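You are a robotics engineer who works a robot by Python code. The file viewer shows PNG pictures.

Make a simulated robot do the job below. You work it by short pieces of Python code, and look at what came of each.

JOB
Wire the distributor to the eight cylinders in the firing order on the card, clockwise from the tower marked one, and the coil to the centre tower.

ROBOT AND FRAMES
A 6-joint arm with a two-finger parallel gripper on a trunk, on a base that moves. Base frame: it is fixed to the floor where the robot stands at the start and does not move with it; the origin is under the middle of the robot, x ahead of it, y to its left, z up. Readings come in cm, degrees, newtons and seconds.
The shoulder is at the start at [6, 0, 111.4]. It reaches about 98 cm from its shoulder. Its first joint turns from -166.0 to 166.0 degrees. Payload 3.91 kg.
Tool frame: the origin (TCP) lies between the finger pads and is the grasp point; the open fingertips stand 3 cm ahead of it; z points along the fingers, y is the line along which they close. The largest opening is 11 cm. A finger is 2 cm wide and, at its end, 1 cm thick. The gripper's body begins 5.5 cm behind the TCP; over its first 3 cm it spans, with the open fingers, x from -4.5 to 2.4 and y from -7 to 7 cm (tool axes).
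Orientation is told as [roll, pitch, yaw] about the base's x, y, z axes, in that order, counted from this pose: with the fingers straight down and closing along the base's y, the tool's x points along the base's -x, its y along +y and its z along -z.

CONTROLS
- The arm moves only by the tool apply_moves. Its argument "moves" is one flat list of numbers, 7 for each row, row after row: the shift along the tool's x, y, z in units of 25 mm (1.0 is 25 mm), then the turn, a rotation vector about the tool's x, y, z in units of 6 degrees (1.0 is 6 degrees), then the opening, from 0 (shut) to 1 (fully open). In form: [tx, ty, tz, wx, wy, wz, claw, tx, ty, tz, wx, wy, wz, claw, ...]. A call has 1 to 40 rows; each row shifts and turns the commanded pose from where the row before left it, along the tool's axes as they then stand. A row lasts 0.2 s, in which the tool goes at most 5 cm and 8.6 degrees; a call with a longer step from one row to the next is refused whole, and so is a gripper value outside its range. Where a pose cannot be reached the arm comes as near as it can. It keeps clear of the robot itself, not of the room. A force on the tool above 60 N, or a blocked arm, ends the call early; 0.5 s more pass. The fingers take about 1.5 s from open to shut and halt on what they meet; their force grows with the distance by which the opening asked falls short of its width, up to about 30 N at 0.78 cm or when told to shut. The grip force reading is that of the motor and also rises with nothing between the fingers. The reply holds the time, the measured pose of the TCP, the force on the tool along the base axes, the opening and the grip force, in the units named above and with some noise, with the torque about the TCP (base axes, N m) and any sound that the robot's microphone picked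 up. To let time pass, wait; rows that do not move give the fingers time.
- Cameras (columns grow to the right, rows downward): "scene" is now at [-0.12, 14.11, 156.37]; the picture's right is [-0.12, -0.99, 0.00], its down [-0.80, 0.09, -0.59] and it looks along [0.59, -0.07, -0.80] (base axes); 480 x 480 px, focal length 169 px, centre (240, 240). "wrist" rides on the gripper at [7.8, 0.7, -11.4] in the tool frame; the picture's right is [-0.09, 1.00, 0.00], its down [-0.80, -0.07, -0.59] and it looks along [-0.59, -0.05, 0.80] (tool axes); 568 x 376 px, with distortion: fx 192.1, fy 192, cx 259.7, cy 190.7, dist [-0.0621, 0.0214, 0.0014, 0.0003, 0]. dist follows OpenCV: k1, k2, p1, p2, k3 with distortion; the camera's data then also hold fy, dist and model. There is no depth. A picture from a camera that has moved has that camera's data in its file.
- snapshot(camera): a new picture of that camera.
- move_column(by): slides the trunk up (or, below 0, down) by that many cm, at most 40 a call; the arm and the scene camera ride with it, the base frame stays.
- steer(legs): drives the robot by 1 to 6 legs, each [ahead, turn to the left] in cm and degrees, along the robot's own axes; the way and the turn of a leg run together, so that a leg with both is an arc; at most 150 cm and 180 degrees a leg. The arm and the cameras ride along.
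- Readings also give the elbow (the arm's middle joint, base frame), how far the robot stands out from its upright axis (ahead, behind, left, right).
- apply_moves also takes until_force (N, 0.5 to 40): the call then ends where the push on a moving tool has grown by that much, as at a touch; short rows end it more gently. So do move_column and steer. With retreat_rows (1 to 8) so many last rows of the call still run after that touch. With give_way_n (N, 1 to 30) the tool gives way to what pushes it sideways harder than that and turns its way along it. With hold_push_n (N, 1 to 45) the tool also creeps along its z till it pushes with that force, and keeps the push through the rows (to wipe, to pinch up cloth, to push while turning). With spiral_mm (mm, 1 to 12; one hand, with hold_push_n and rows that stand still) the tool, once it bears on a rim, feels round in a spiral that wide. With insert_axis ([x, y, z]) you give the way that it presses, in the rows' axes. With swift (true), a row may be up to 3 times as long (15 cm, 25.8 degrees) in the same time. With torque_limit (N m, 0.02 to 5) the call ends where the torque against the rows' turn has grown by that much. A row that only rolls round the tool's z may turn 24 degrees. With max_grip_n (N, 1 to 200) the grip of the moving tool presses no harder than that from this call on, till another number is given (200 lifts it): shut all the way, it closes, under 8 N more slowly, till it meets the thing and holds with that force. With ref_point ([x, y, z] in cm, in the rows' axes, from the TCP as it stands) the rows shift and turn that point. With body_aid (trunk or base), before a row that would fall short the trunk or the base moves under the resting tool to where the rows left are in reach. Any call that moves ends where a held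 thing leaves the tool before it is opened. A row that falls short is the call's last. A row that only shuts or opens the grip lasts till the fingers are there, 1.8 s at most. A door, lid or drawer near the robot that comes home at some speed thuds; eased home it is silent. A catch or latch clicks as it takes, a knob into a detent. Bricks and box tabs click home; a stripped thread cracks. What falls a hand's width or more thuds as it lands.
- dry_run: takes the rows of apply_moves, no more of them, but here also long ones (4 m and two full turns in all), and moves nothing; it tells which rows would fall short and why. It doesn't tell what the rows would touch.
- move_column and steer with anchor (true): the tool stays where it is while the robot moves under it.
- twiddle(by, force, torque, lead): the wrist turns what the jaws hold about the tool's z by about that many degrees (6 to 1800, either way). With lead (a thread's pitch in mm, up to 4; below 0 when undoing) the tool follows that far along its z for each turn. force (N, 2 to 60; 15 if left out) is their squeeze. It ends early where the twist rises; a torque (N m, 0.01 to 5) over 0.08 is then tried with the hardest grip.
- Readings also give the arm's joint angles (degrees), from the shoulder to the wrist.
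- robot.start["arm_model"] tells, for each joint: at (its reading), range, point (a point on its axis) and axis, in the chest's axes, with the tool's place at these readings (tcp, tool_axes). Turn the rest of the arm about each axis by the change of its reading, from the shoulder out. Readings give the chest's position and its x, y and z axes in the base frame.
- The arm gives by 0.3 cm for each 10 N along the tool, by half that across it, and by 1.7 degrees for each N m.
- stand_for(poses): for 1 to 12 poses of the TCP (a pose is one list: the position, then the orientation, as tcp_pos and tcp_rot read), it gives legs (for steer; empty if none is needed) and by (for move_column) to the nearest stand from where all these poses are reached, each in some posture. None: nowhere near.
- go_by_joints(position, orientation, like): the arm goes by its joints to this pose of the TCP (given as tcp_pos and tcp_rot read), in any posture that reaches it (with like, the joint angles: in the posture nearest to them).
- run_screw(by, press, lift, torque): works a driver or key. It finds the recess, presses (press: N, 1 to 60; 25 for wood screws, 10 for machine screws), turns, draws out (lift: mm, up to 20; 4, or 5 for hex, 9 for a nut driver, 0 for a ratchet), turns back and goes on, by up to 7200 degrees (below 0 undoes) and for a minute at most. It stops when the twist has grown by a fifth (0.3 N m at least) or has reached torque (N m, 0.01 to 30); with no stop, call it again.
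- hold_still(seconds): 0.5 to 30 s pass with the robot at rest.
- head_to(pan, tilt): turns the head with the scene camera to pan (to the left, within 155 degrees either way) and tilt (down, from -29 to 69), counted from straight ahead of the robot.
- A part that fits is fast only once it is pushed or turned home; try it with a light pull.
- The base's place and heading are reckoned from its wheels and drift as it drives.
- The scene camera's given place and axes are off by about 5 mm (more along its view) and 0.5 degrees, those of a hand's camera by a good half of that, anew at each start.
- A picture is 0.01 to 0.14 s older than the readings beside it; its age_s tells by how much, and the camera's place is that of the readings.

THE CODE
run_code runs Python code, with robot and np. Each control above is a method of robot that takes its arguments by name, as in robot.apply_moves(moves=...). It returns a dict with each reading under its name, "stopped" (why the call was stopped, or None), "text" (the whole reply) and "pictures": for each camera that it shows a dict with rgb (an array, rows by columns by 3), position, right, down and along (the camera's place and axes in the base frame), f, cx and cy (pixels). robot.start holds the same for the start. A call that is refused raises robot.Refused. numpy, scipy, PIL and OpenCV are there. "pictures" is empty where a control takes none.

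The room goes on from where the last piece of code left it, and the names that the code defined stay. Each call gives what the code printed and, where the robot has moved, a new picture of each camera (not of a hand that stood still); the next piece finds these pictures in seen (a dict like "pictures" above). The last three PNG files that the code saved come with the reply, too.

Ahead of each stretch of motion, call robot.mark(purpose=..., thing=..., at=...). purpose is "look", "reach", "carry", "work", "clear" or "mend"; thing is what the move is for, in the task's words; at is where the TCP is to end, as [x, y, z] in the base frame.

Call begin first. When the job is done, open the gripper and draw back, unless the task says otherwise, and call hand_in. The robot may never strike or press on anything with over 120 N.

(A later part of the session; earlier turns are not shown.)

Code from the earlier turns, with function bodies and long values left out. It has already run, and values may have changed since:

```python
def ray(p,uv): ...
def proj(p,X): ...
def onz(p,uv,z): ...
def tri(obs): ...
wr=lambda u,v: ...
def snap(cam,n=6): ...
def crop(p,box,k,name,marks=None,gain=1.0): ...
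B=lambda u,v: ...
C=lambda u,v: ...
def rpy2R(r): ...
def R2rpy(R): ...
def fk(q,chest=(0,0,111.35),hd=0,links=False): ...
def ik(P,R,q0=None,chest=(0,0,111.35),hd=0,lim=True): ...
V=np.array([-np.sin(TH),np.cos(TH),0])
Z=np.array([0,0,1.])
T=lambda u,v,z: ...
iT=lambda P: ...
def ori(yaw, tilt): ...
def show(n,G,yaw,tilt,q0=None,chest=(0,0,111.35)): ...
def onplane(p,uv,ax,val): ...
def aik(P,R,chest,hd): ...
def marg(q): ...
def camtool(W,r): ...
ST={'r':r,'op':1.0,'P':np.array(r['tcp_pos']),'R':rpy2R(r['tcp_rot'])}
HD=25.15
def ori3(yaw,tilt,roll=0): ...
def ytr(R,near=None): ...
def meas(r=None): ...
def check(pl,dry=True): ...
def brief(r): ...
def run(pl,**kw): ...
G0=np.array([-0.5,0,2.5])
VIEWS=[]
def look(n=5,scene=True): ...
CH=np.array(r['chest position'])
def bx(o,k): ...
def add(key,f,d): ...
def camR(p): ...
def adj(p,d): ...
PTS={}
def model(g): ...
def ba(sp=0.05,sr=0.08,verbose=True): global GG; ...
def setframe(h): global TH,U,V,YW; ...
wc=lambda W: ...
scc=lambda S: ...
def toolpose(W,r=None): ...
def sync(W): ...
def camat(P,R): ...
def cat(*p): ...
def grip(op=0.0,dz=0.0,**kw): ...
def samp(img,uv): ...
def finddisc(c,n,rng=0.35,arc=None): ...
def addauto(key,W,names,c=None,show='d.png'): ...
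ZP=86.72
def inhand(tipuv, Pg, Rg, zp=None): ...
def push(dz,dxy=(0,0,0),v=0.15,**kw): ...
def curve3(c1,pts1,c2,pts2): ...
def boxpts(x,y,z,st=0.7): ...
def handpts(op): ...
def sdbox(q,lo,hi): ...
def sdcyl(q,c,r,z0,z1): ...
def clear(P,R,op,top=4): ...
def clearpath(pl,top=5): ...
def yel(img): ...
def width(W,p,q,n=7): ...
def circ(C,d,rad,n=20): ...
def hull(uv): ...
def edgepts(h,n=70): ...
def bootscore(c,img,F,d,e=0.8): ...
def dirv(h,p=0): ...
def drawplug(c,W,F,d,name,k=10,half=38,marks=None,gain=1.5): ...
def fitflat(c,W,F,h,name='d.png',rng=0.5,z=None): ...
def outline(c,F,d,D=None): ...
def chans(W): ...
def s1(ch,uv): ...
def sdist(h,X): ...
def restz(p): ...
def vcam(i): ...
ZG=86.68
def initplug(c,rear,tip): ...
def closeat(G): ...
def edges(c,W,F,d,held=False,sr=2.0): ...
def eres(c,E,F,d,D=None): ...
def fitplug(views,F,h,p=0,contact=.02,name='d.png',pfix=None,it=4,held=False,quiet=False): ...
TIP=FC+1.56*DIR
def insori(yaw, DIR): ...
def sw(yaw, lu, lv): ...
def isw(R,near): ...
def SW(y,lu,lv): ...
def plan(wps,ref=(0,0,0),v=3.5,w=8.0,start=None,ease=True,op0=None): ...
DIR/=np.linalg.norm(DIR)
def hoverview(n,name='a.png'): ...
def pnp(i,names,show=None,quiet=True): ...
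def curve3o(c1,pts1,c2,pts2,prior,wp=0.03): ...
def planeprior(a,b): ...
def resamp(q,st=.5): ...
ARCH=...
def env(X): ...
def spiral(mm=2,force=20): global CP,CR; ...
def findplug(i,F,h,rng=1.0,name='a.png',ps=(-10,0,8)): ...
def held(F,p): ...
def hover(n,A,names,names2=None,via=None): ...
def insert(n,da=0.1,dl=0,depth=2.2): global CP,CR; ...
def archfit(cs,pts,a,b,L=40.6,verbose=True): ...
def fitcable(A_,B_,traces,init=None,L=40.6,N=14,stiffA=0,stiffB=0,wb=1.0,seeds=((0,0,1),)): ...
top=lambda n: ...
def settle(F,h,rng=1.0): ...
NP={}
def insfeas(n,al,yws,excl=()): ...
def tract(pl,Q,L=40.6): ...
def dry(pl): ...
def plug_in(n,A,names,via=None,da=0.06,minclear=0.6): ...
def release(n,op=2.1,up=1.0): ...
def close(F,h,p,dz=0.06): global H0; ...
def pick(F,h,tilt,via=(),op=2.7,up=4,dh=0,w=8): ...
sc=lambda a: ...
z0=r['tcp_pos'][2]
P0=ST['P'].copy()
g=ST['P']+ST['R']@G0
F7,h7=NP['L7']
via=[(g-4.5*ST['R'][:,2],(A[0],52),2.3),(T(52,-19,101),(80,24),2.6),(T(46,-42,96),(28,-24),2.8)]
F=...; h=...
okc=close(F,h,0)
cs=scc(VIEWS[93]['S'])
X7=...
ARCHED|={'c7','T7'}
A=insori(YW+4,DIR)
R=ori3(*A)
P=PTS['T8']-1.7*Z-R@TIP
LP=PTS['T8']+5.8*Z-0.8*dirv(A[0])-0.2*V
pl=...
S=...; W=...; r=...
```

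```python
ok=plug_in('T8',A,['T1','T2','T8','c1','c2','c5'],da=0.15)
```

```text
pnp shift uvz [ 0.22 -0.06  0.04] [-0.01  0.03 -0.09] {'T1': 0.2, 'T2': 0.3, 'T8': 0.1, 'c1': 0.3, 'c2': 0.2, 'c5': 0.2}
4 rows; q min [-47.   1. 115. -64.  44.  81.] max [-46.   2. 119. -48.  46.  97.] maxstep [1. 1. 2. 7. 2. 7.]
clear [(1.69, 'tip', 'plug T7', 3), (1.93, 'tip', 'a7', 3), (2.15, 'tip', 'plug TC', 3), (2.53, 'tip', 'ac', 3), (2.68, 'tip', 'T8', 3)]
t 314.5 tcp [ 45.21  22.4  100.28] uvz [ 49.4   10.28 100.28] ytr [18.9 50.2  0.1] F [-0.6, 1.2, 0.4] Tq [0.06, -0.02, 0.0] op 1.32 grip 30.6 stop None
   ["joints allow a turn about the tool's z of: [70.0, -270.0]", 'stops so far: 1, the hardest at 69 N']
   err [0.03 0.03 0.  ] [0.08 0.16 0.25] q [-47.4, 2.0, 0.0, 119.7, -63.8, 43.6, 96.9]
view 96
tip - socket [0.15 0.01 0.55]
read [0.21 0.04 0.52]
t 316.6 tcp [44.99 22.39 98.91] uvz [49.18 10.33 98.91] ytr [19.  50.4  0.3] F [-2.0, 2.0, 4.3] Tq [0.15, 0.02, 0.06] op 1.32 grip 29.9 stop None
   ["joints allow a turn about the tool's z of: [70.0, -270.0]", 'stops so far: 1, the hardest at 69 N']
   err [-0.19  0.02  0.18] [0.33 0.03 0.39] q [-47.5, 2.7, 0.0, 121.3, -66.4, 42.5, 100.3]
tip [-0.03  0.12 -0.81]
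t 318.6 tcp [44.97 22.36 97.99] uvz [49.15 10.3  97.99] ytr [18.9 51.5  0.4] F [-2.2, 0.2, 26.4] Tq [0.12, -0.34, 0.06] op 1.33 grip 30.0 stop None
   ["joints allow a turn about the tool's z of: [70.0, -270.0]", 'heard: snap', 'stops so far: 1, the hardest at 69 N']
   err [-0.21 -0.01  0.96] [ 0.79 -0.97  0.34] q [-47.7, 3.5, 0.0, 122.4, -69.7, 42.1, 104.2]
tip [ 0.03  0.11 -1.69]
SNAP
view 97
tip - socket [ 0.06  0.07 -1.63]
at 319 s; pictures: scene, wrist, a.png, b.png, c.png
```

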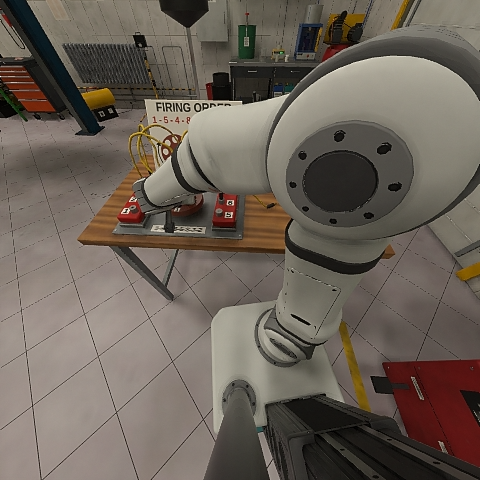

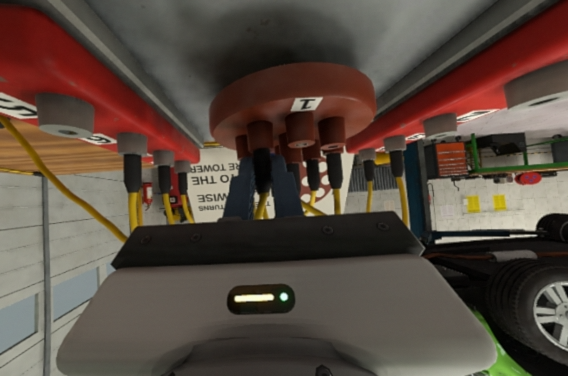

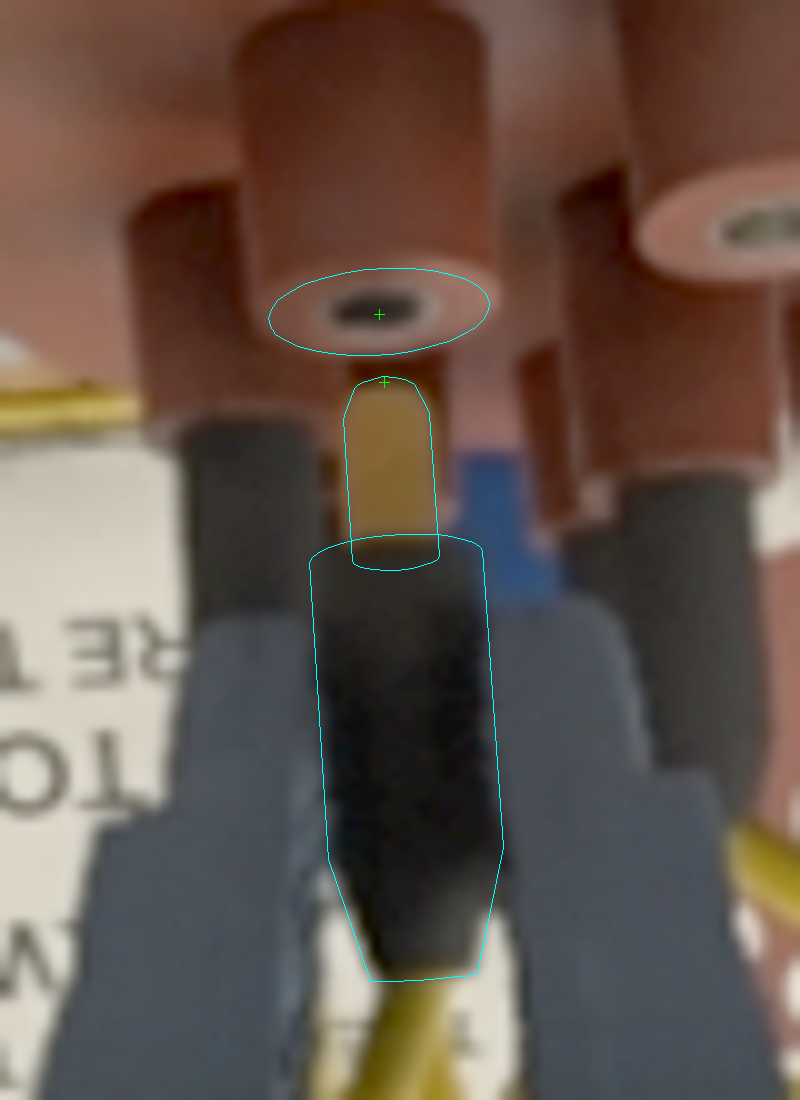

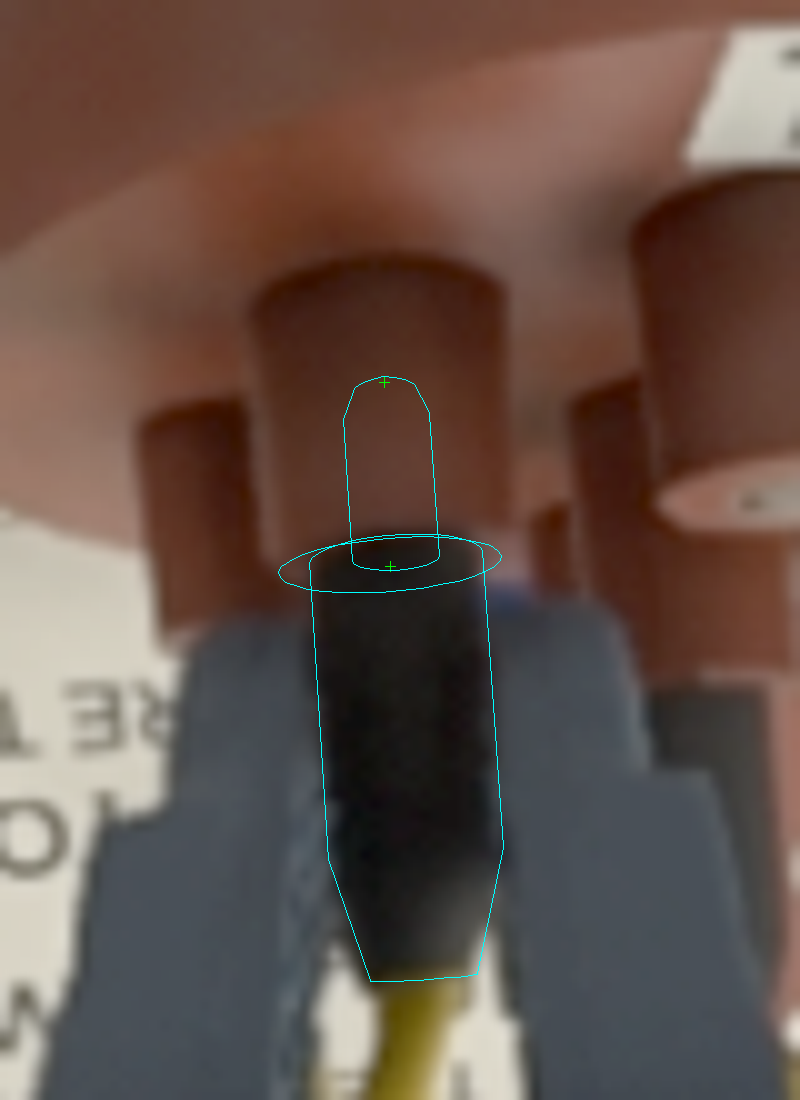

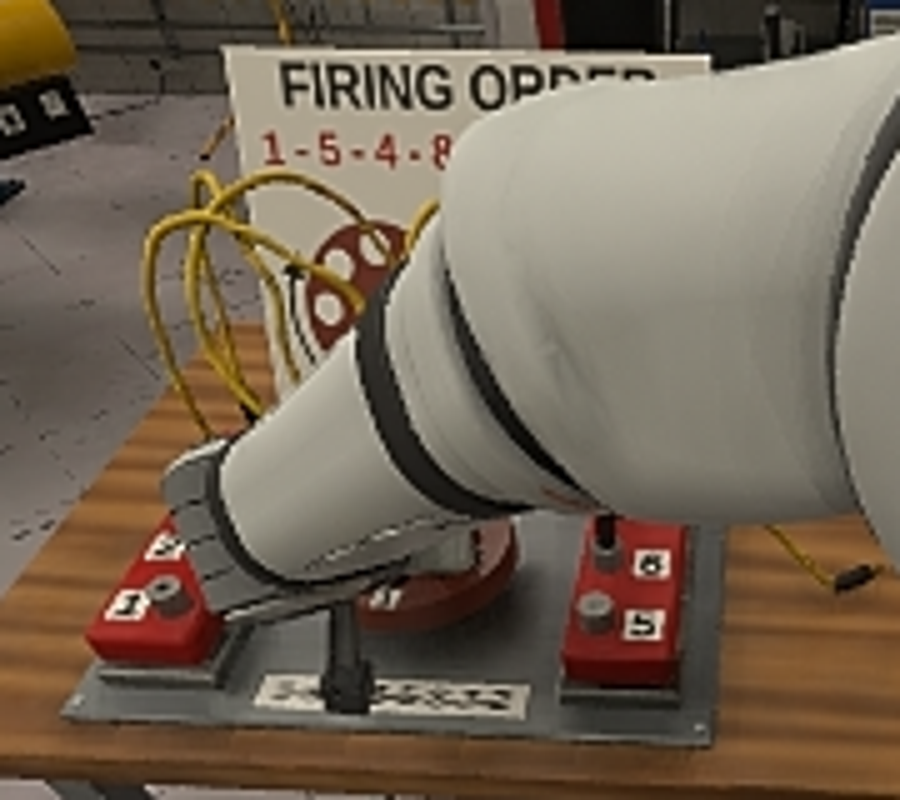

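```python
release('T8')
cs=scc(S);rear=onz(cs,(266.4,206.7),ZP);tp=onz(cs,(275.6,203.4),ZP);print(iT(rear),iT(tp))
h=np.degrees(np.arctan2(*(tp-rear)[[1,0]]))-4;G=rear+1.5*dirv(h);print(h-YW)
g=ST['P']+ST['R']@G0;zt=ST['R'][:,2]
pl=plan([(g-5*zt+[0,0,.3],(A[0],44),2.1),(T(42.5,2,105),(42,16),2.3),(T(44.5,-13,104.5),(88,0),2.7),(G+8.5*Z,(h+180,-7),2.7)],ref=G0,v=3.8,w=8)
check(pl,False);clearpath(pl,5)
if dry(pl):
    robot.mark(purpose='reach',thing='free plug of the lead from the eighth tower',at=(G+2.4*Z).tolist())
    r=run(pl);W,S=look();sync(W)
    crop(S,(120,90,300,250),5,'b.png')
    c,Wv=vcam(-1);F=rear+3.5*dirv(h);F[2]=ZP;F,h,p=findplug(-1,F,h,rng=1.5,ps=(0,-10));print(iT(F),h-YW,p)
```

```text
t 319.6 tcp [45.22 22.53 97.97] uvz [49.44 10.4  97.97] ytr [19.  50.3 -0.2] F [-0.1, 0.6, 0.2] Tq [0.02, -0.01, 0.01] op 2.17 grip 0.0 stop None
   ["joints allow a turn about the tool's z of: [70.0, -270.0]", 'stops so far: 1, the hardest at 69 N']
   err [ 0.04  0.16 -0.06] [-0.19 -0.04  0.37] q [-47.4, 3.6, 0.0, 121.6, -67.4, 42.2, 101.4]
[ 58.02 -19.33  86.72] [ 60.27 -23.29  86.72]
-64.33981494804098
20 rows; q min [ -50.  -14.  104.  -62.   44. -106.] max [  4.   8. 120.   2.  81.  96.] maxstep [ 5.  4.  3. 13.  4. 15.]
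clear [(0.23, 'tip', 'plug T8', 0), (0.8, 'tip', 'lead T8', 0), (1.61, 'tip', 'T1', 0), (1.88, 'tip', 'T8', 0), (2.41, 'finger', 'lead T8', 0)]
every row is in reach
t 324.0 tcp [62.3  -5.53 97.55] uvz [ 58.89 -21.06  97.55] ytr [130.2  -6.5   0.2] F [-0.6, 0.2, -0.1] Tq [-0.01, 0.0, 0.0] op 2.64 grip 0.1 stop None
   ["joints allow a turn about the tool's z of: [270.0, -60.0]", 'stops so far: 1, the hardest at 69 N']
   err [ 0.19 -0.15 -0.21] [ 0.25  0.47 -0.08] q [4.5, 8.1, 0.0, 104.5, -6.9, 65.6, -106.7]
view 98
plug front [ 59.2  -22.28  86.99] heading from u -57.5 pitch -6.1 above rest 0.00 rms 0.206 [97]
plug front [ 59.2  -22.28  86.99] heading from u -57.5 pitch -6.1 above rest 0.00 rms 0.202 [96]
[ 59.2  -22.28  86.99] -57.46764905475413 -6.145781901469003
at 324 s; pictures: scene, wrist, b.png, a.png
```

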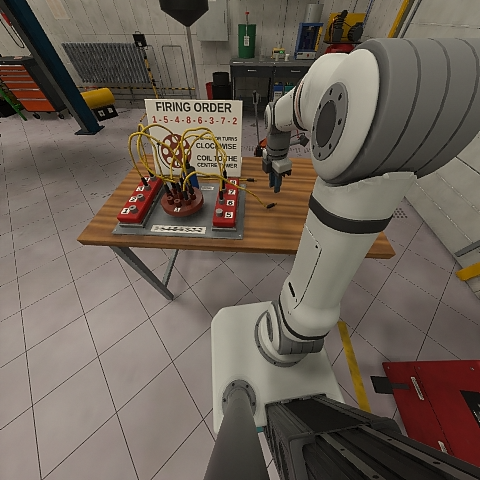

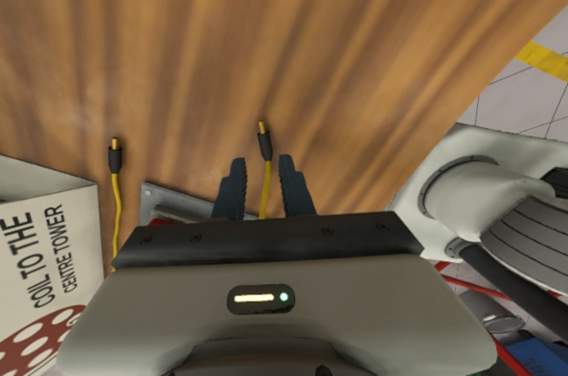

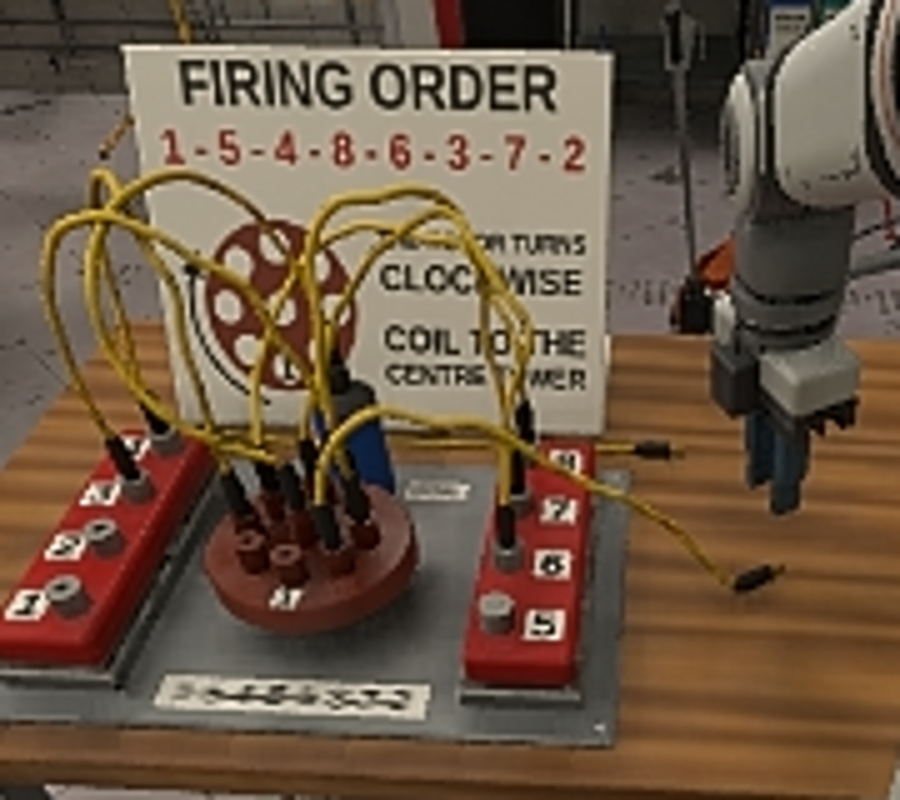

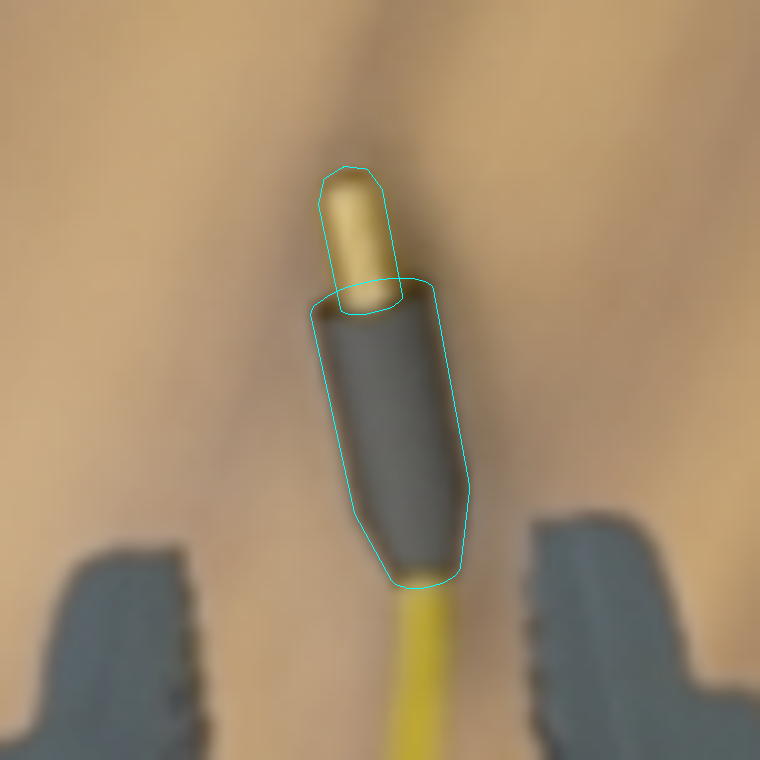

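```python
G=F-1.92*dirv(h);G[2]=ZG+.2;y=h+180
pl=plan([(G+[0,0,3.5],(y,-9),2.7),(G+[0,0,0.5],(y,-15),2.7),(G,(y,-33),2.7)],ref=G0,v=3.5,w=8)
check(pl,False);clearpath(pl)
robot.mark(purpose='reach',thing='free plug of the lead from the eighth tower',at=pl['ps'][-1][0].tolist())
r=run(pl)
if not r['stopped']: F,h,p=settle(F,h)
insfeas('c2',57,(-30,-20,-10))
```

```text
7 rows; q min [  -8.    8.  106.  -44.   48. -110.] max [  4.  10. 122.  -7.  63. -73.] maxstep [ 3.  1.  4. 10.  6. 10.]
clear [(0.27, 'tip', 'table', 6), (2.62, 'finger', 'table', 6), (2.7, 'body', 'bankR', 6), (3.37, 'wrist', 'a6', 6), (4.25, 'body', 'plate', 6)]
t 325.8 tcp [60.56 -4.72 89.26] uvz [ 57.41 -19.83  89.26] ytr [137.  -33.2  -0.4] F [0.1, 0.7, 0.5] Tq [-0.01, -0.02, -0.01] op 2.64 grip 0.1 stop None
   ["joints allow a turn about the tool's z of: [240.0, -100.0]", 'stops so far: 1, the hardest at 69 N']
   err [-0.25 -0.03  0.01] [ 0.17 -0.43 -0.16] q [-8.4, 9.6, 0.0, 122.5, -44.9, 48.7, -72.6]
view 99
plug front [ 59.   -22.44  86.72] heading from u -57.3 pitch 0.8 above rest -0.00 rms 0.183 [106]
G0 [ 57.95 -20.65  86.91] wanted [ 57.97 -20.82  86.72]
c2 al 57 yaw -30 [(2.3, 'tip', 'bankL'), (2.47, 'finger', 'c1'), (2.64, 'tip', 'c1'), (3.82, 'finger', 'bankL')] [-59.  43.  65. -56.  87. 111.]
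c2 al 57 yaw -20 [(2.3, 'tip', 'bankL'), (2.61, 'finger', 'c1'), (2.72, 'tip', 'c1'), (3.82, 'finger', 'bankL')] [-59.  38.  75. -59.  77. 109.]
c2 al 57 yaw -10 [(2.3, 'tip', 'bankL'), (2.76, 'finger', 'c1'), (2.91, 'tip', 'c1'), (3.79, 'body', 'c1')] [-59.  33.  84. -63.  67. 108.]
at 326 s; pictures: scene, wrist, a.png
```

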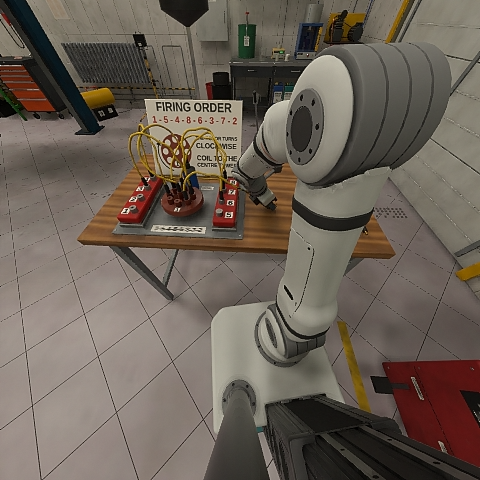

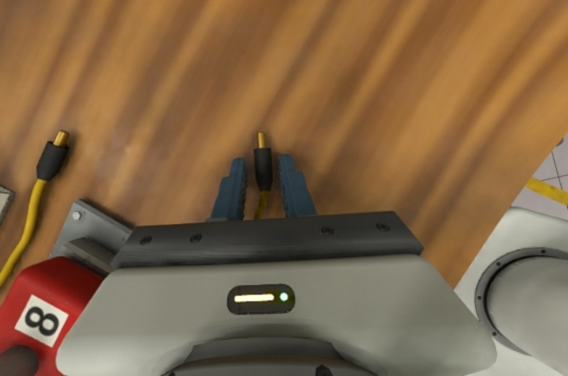

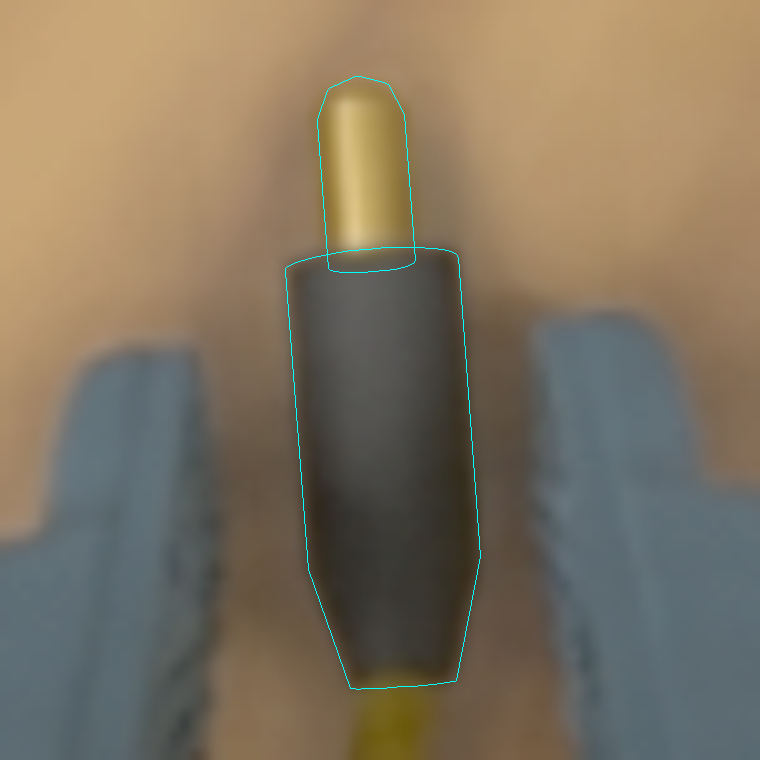

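```python
okc=close(F,h,0);print(okc)
A=insori(YW-20,DIR)
LP=PTS['c2']+6.5*Z-1.0*dirv(A[0])
pl=plan([(T(56.8,-20.2,92),(133,-24)),(T(48,-13,104),(105,-8)),(T(41.5,3,110),(60,8)),(T(40.5,19,110),(16,29)),(T(45.5,29.5,105.5),(-3,41)),(LP,(A[0],46,0))],ref=G0,v=4.0,w=8.2)
check(pl,False);clearpath(pl,6)
if okc and dry(pl):
    robot.mark(purpose='carry',thing='plug of the eighth tower lead to cylinder 2',at=(PTS['c2']+0.55*Z-ori3(*A)@TIP).tolist())
    r=run(pl);W,S=look();sync(W)
    c=camat(ST['P'],ST['R'])
    nm=['T1','T2','c1','c2','c5']
    crop(W,(30,0,370,300),4,'b.png',marks=proj(c,[PTS[n] for n in nm]),gain=1.4)
    crop(S,(100,90,280,250),5,'c.png')
```

```text
t 326.4 tcp [60.62 -4.95 89.16] uvz [ 57.41 -20.07  89.16] ytr [137.  -33.1  -0.4] F [0.0, -0.2, 0.1] Tq [0.02, 0.04, 0.0] op 1.4 grip 30.0 stop None
   ["joints allow a turn about the tool's z of: [240.0, -100.0]", 'stops so far: 1, the hardest at 69 N']
   err [-0.02 -0.05  0.05] [0.05 0.1  0.01] q [-8.2, 9.7, 0.0, 122.6, -45.0, 48.4, -72.6]
view 100
held shift [ 0.03 -0.01] FC [ 1.08 -0.01  3.53] DIR [0.84 0.   0.55] alpha 56.9 face beyond finger corner 0.41 axis over low corner 0.61
True
25 rows; q min [-62.  -9.  65. -47.  51. -89.] max [ -5.  35. 120.   1.  86.  97.] maxstep [ 5.  7.  7. 11.  7. 13.]
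clear [(2.01, 'tip', 'table', 0), (4.04, 'body', 'bankR', 0), (4.44, 'finger', 'table', 0), (4.5, 'wrist', 'a6', 0), (5.19, 'tip', 'c2', 24), (5.59, 'body', 'a6', 2)]
every row is in reach
t 331.9 tcp [ 41.35  41.77 101.71] uvz [ 50.54  30.   101.71] ytr [-5.4 46.  -0.2] F [0.8, 0.1, -0.3] Tq [-0.01, 0.0, 0.01] op 1.4 grip 29.8 stop None
   ["joints allow a turn about the tool's z of: [70.0, -270.0]", 'stops so far: 1, the hardest at 69 N']
   err [ 0.08  0.13 -0.16] [-0.21  0.02 -0.02] q [-57.5, 35.6, 0.0, 66.5, -46.8, 80.5, 97.3]
view 101
at 332 s; pictures: scene, wrist, a.png, b.png, c.png
```

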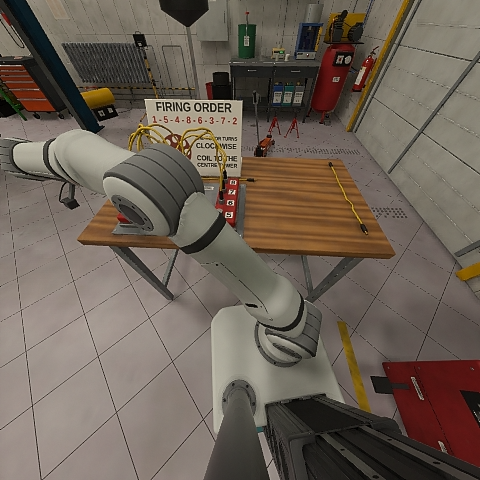

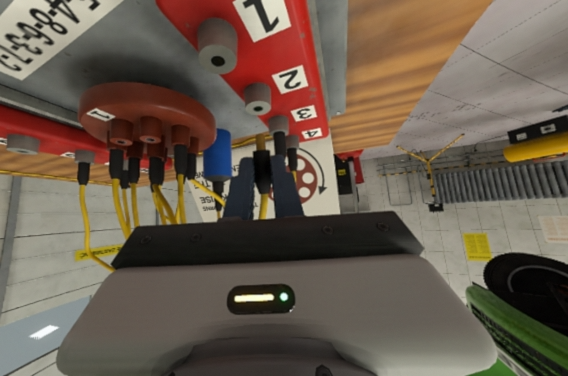

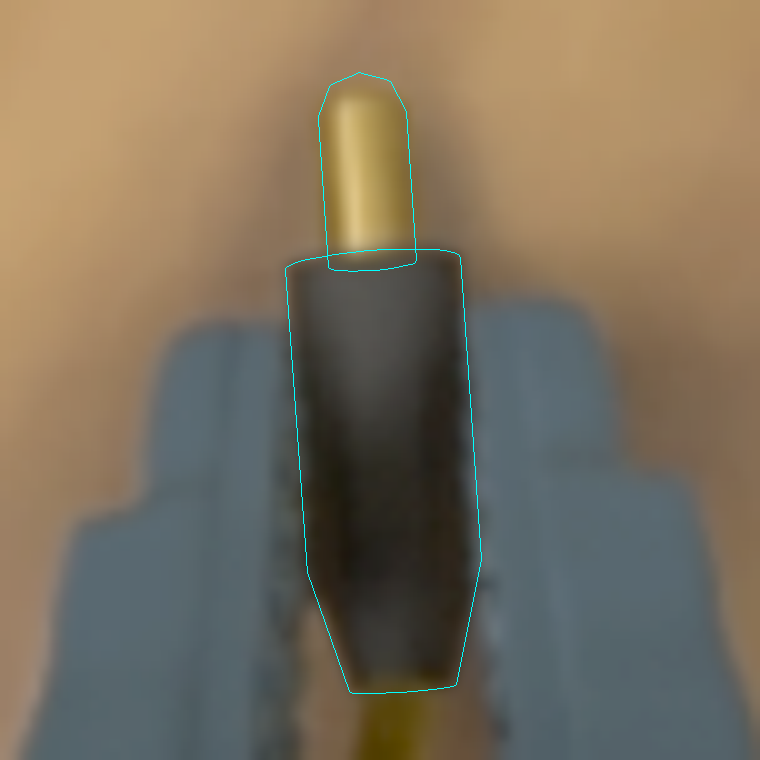

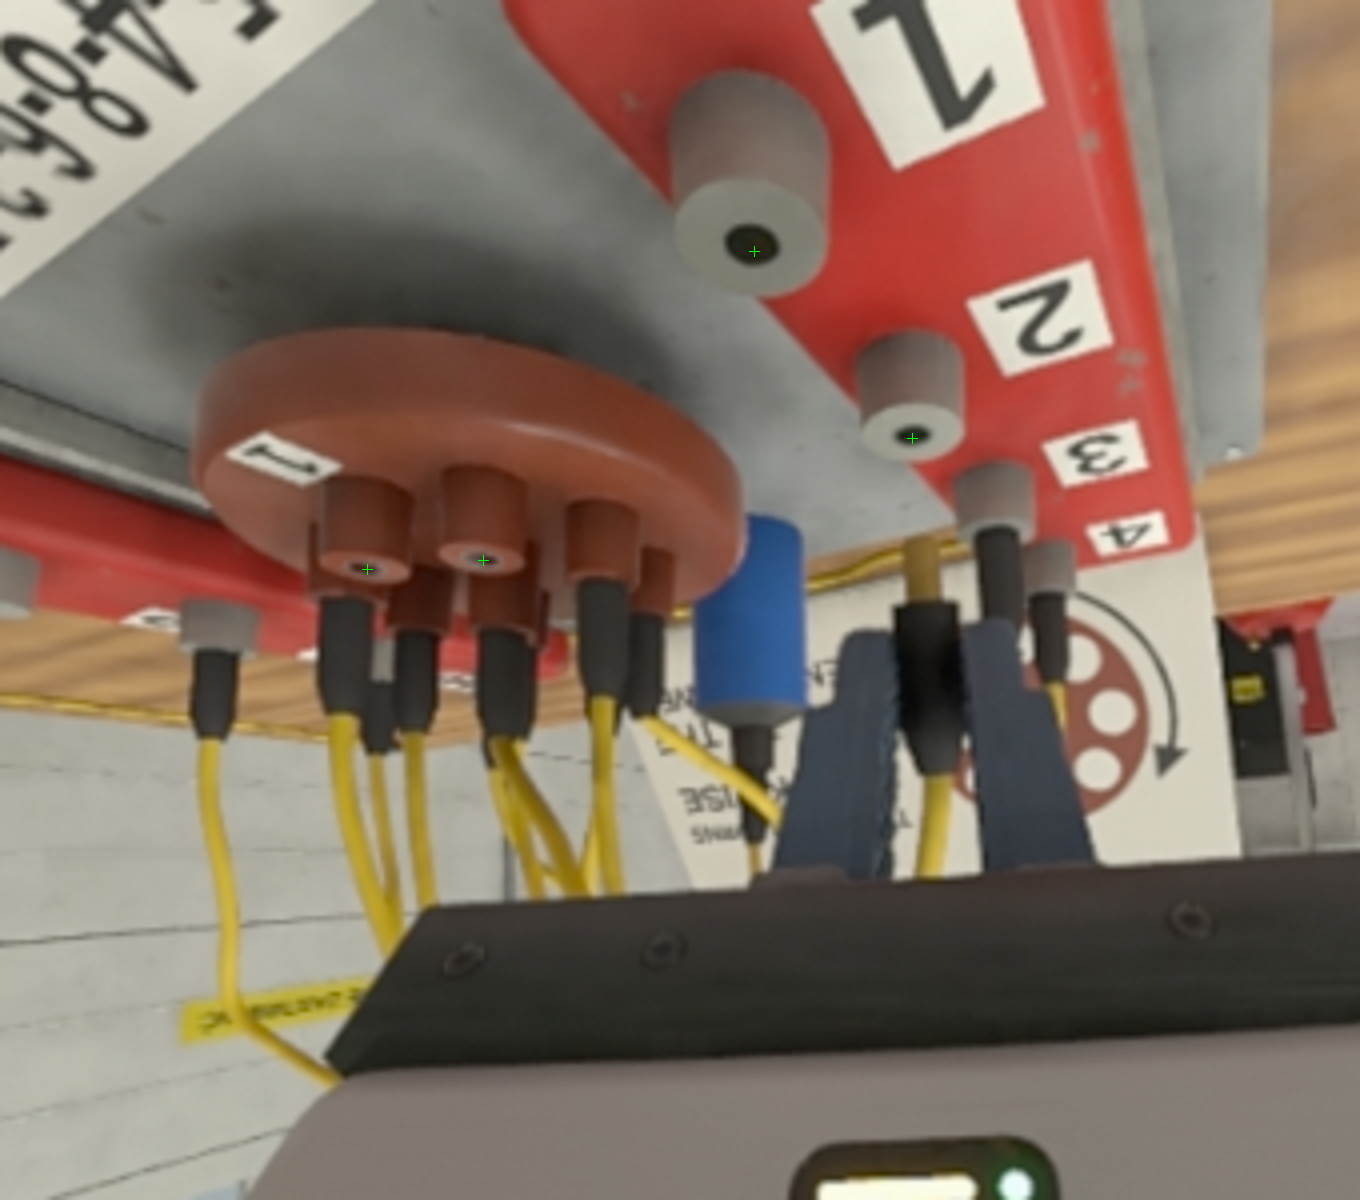

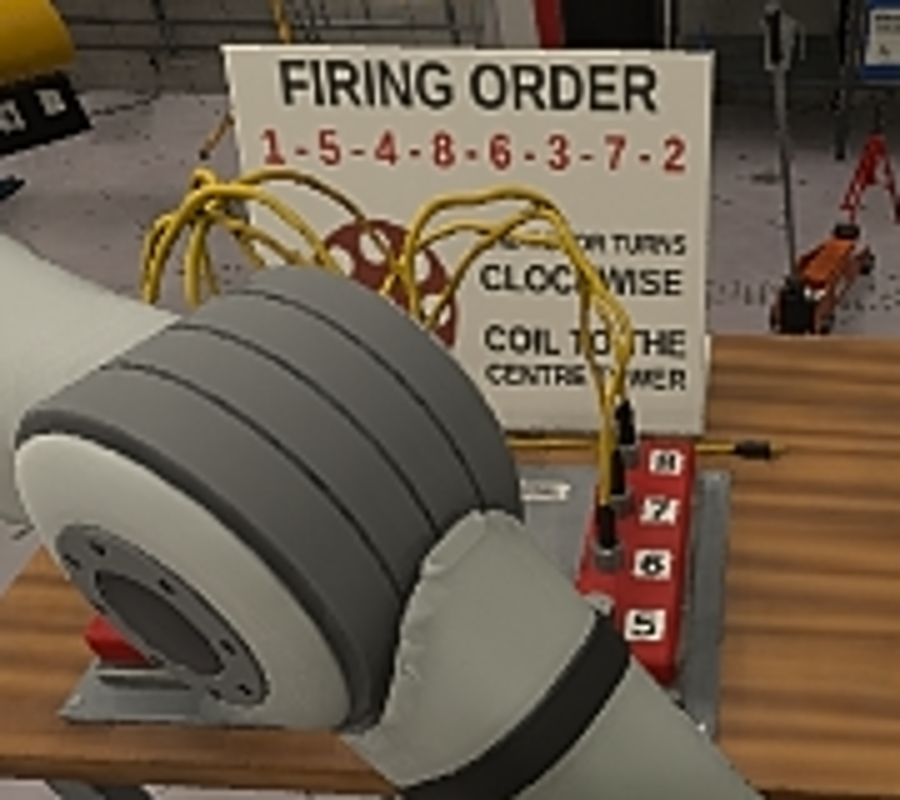

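```python
ok=plug_in('c2',A,['T1','T2','c1','c2'],da=0.14)
```

```text
pnp shift uvz [ 0.1  -0.04  0.02] [ 0.05  0.02 -0.1 ] {'T1': 0.1, 'T2': 0.1, 'c1': 0.1, 'c2': 0.1}
4 rows; q min [-59.  36.  68. -59.  79.  99.] max [-58.  37.  73. -49.  80. 107.] maxstep [1. 0. 3. 5. 1. 4.]
clear [(2.52, 'tip', 'c2', 3), (4.34, 'finger', 'c2', 3), (4.51, 'tip', 'bankL', 3), (4.56, 'finger', 'c1', 3), (4.56, 'tip', 'c1', 3)]
t 333.0 tcp [41.78 41.63 98.85] uvz [50.92 29.75 98.85] ytr [-5.  57.1 -0.3] F [0.6, -0.5, -0.4] Tq [-0.03, 0.03, 0.01] op 1.4 grip 30.0 stop None
   ["joints allow a turn about the tool's z of: [60.0, -280.0]", 'stops so far: 1, the hardest at 69 N']
   err [-0.4   0.08 -0.09] [-0.29 -0.17  0.38] q [-59.3, 36.8, 0.0, 73.8, -58.9, 78.7, 107.1]
view 102
tip - socket [ 0.13 -0.05  0.55]
read [-0.12  0.09  0.5 ]
t 334.5 tcp [41.88 41.63 97.54] uvz [51.02 29.73 97.54] ytr [-4.9 57.5 -0.1] F [2.5, 2.2, 4.4] Tq [0.02, -0.18, 0.04] op 1.4 grip 29.9 stop None
   ["joints allow a turn about the tool's z of: [60.0, -280.0]", 'stops so far: 1, the hardest at 69 N']
   err [-0.3   0.08  0.15] [-0.11 -0.58  0.52] q [-59.4, 37.5, 0.0, 75.1, -59.7, 77.7, 109.0]
tip [-0.09  0.11 -0.82]
t 336.3 tcp [41.88 41.59 96.7 ] uvz [51.01 29.69 96.7 ] ytr [-5.1 57.9  0.5] F [4.7, 3.5, 23.9] Tq [-0.06, -0.61, 0.07] op 1.39 grip 29.5 stop None
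   ["joints allow a turn about the tool's z of: [60.0, -280.0]", 'heard: snap', 'stops so far: 1, the hardest at 69 N']
   err [-0.3   0.04  1.01] [ 0.44 -1.04  0.34] q [-59.4, 38.0, 0.0, 75.7, -60.4, 77.3, 110.6]
tip [-0.06  0.1  -1.64]
SNAP
view 103
tip - socket [ 0.03  0.07 -1.58]
at 336 s; pictures: scene, wrist, a.png, b.png, c.png
```

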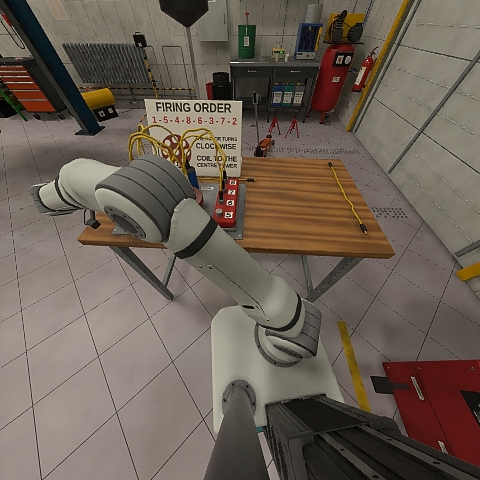

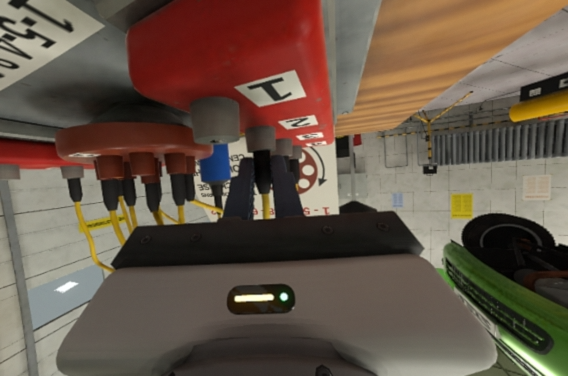

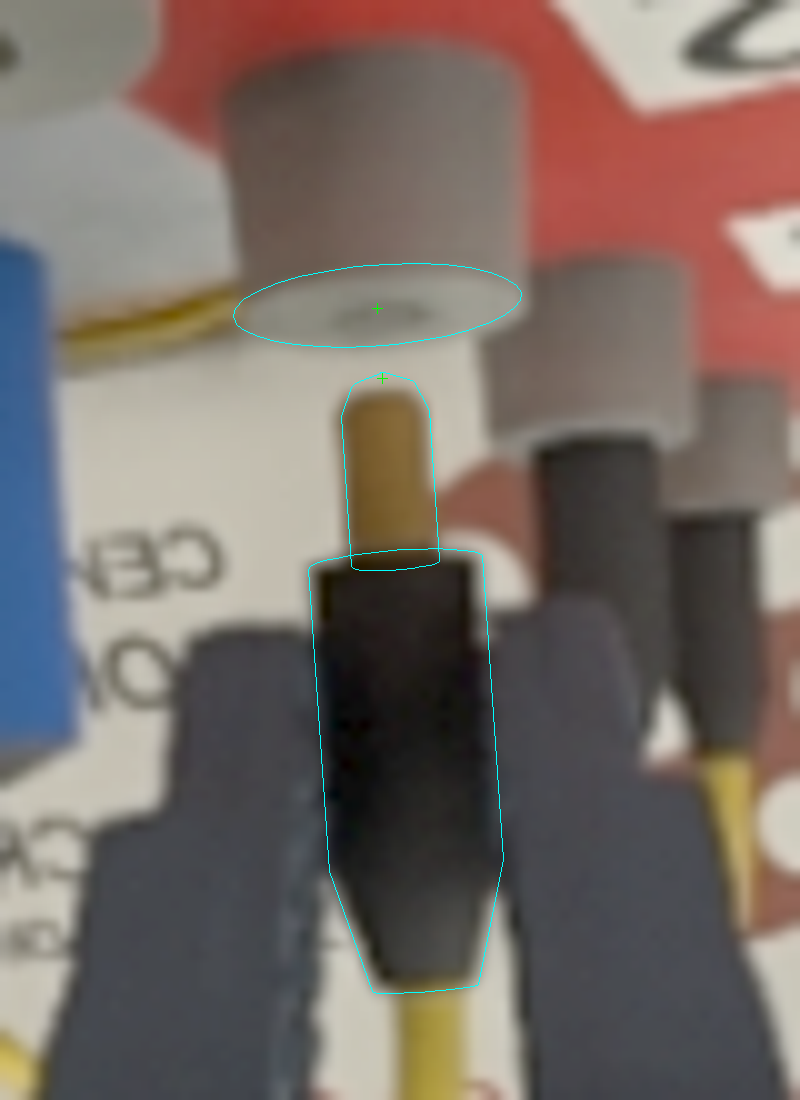

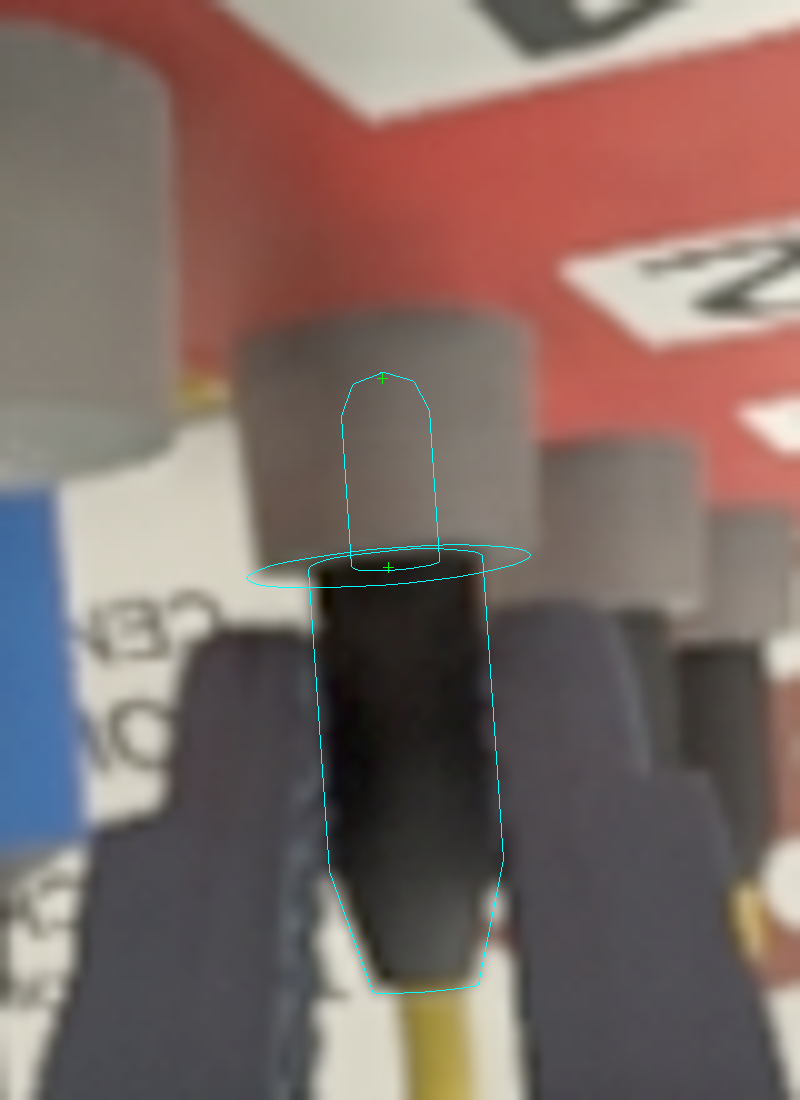

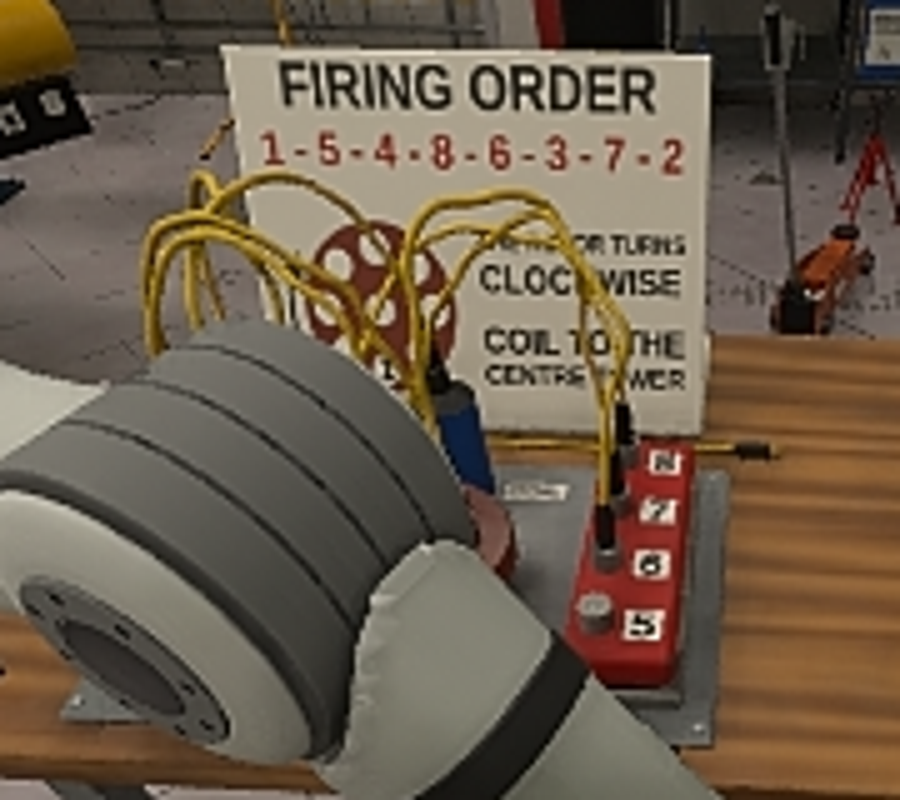

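```python
release('c2')
g=ST['P']+ST['R']@G0
F8,h8=NP['L8']
via=[(g-5*ST['R'][:,2]-[0,0,.7],(A[0],A[1]),2.1),(T(42,30,100),(-4,47),2.1),(T(38,15,102),(3,18),2.4),(T(39.5,-14,102),(10,-16),2.8),(T(45.5,-48,95),(13,-33),2.8)]
pl=pick(F8,h8,40,via=via,op=2.8)
insfeas('c5',50,(-40,-25,-10,60,90))
if dry(pl):
    robot.mark(purpose='reach',thing='near plug of the next lead',at=pl['ps'][-1][0].tolist())
    r=run(pl)
    if not r['stopped']:
        F,h,p=settle(F8,h8)
        S=snap('scene',8);VIEWS[-1]['S']=S
        crop(S,(110,100,260,230),7,'b.png')
```

```text
t 337.2 tcp [41.87 41.4  96.59] uvz [50.95 29.51 96.59] ytr [-5.1 57.  -0.1] F [0.7, -0.3, 0.0] Tq [0.03, -0.02, 0.01] op 2.03 grip 0.0 stop None
   ["joints allow a turn about the tool's z of: [60.0, -280.0]", 'stops so far: 1, the hardest at 69 N']
   err [-0.31 -0.15 -0.1 ] [-0.06 -0.08  0.32] q [-59.3, 37.6, 0.0, 75.9, -59.5, 77.1, 109.8]
29 rows; q min [-67. -10.  73. -59.  73. -29.] max [ 43.  37. 114.   6.  96. 109.] maxstep [8. 7. 6. 7. 4. 9.]
clear [(0.33, 'tip', 'table', 28), (0.93, 'tip', 'plug c2', 0), (1.57, 'tip', 'lead c2', 0), (1.75, 'tip', 'c2', 0), (2.23, 'tip', 'c1', 0)]
c5 al 50 yaw -40 [(2.37, 'tip', 'bankR'), (4.17, 'finger', 'bankR'), (4.18, 'tip', 'c6'), (4.22, 'tip', 'plug c6')] [-48.   5. 122. -52.  73. 124.]
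c5 al 50 yaw -25 [(2.37, 'tip', 'bankR'), (4.17, 'finger', 'bankR'), (4.49, 'tip', 'c6'), (4.57, 'tip', 'plug c6')] [-48.  -2. 129. -59.  63. 118.]
c5 al 50 yaw -10 [(2.37, 'tip', 'bankR'), (4.17, 'finger', 'bankR'), (4.85, 'tip', 'c6'), (4.96, 'tip', 'plug c6')] [-46.  -8. 136. -65.  51. 110.]
c5 al 50 yaw 60 [(2.37, 'tip', 'bankR'), (3.94, 'tip', 'c6'), (3.95, 'tip', 'plug c6'), (4.17, 'finger', 'bankR')] [  -4.  -14.  141.   70.   36. -100.]
c5 al 50 yaw 90 [(2.37, 'tip', 'bankR'), (3.07, 'body', 'a6'), (3.6, 'tip', 'c6'), (3.8, 'finger', 'plug c6')] [   4.   -2.  129.   59.   63. -117.]
every row is in reach
t 343.4 tcp [ 61.56 -40.7   89.15] uvz [ 49.31 -54.9   89.15] ytr [ 14.3 -39.8   0.2] F [-0.1, -0.2, 0.3] Tq [-0.02, 0.0, 0.01] op 2.77 grip 0.1 stop None
   ["joints allow a turn about the tool's z of: [190.0, -140.0]", 'stops so far: 1, the hardest at 69 N']
   err [-0.3   0.03 -0.05] [ 0.2  -0.16  0.07] q [43.1, 32.9, 0.0, 88.8, -19.8, 93.4, -27.1]
view 104
plug front [ 46.5  -54.97  86.73] heading from u -179.8 pitch -0.2 above rest 0.00 rms 0.131 [104]
G0 [ 48.05 -54.84  86.92] wanted [ 48.42 -54.97  86.73]
at 343 s; pictures: scene, wrist, a.png, b.png
```

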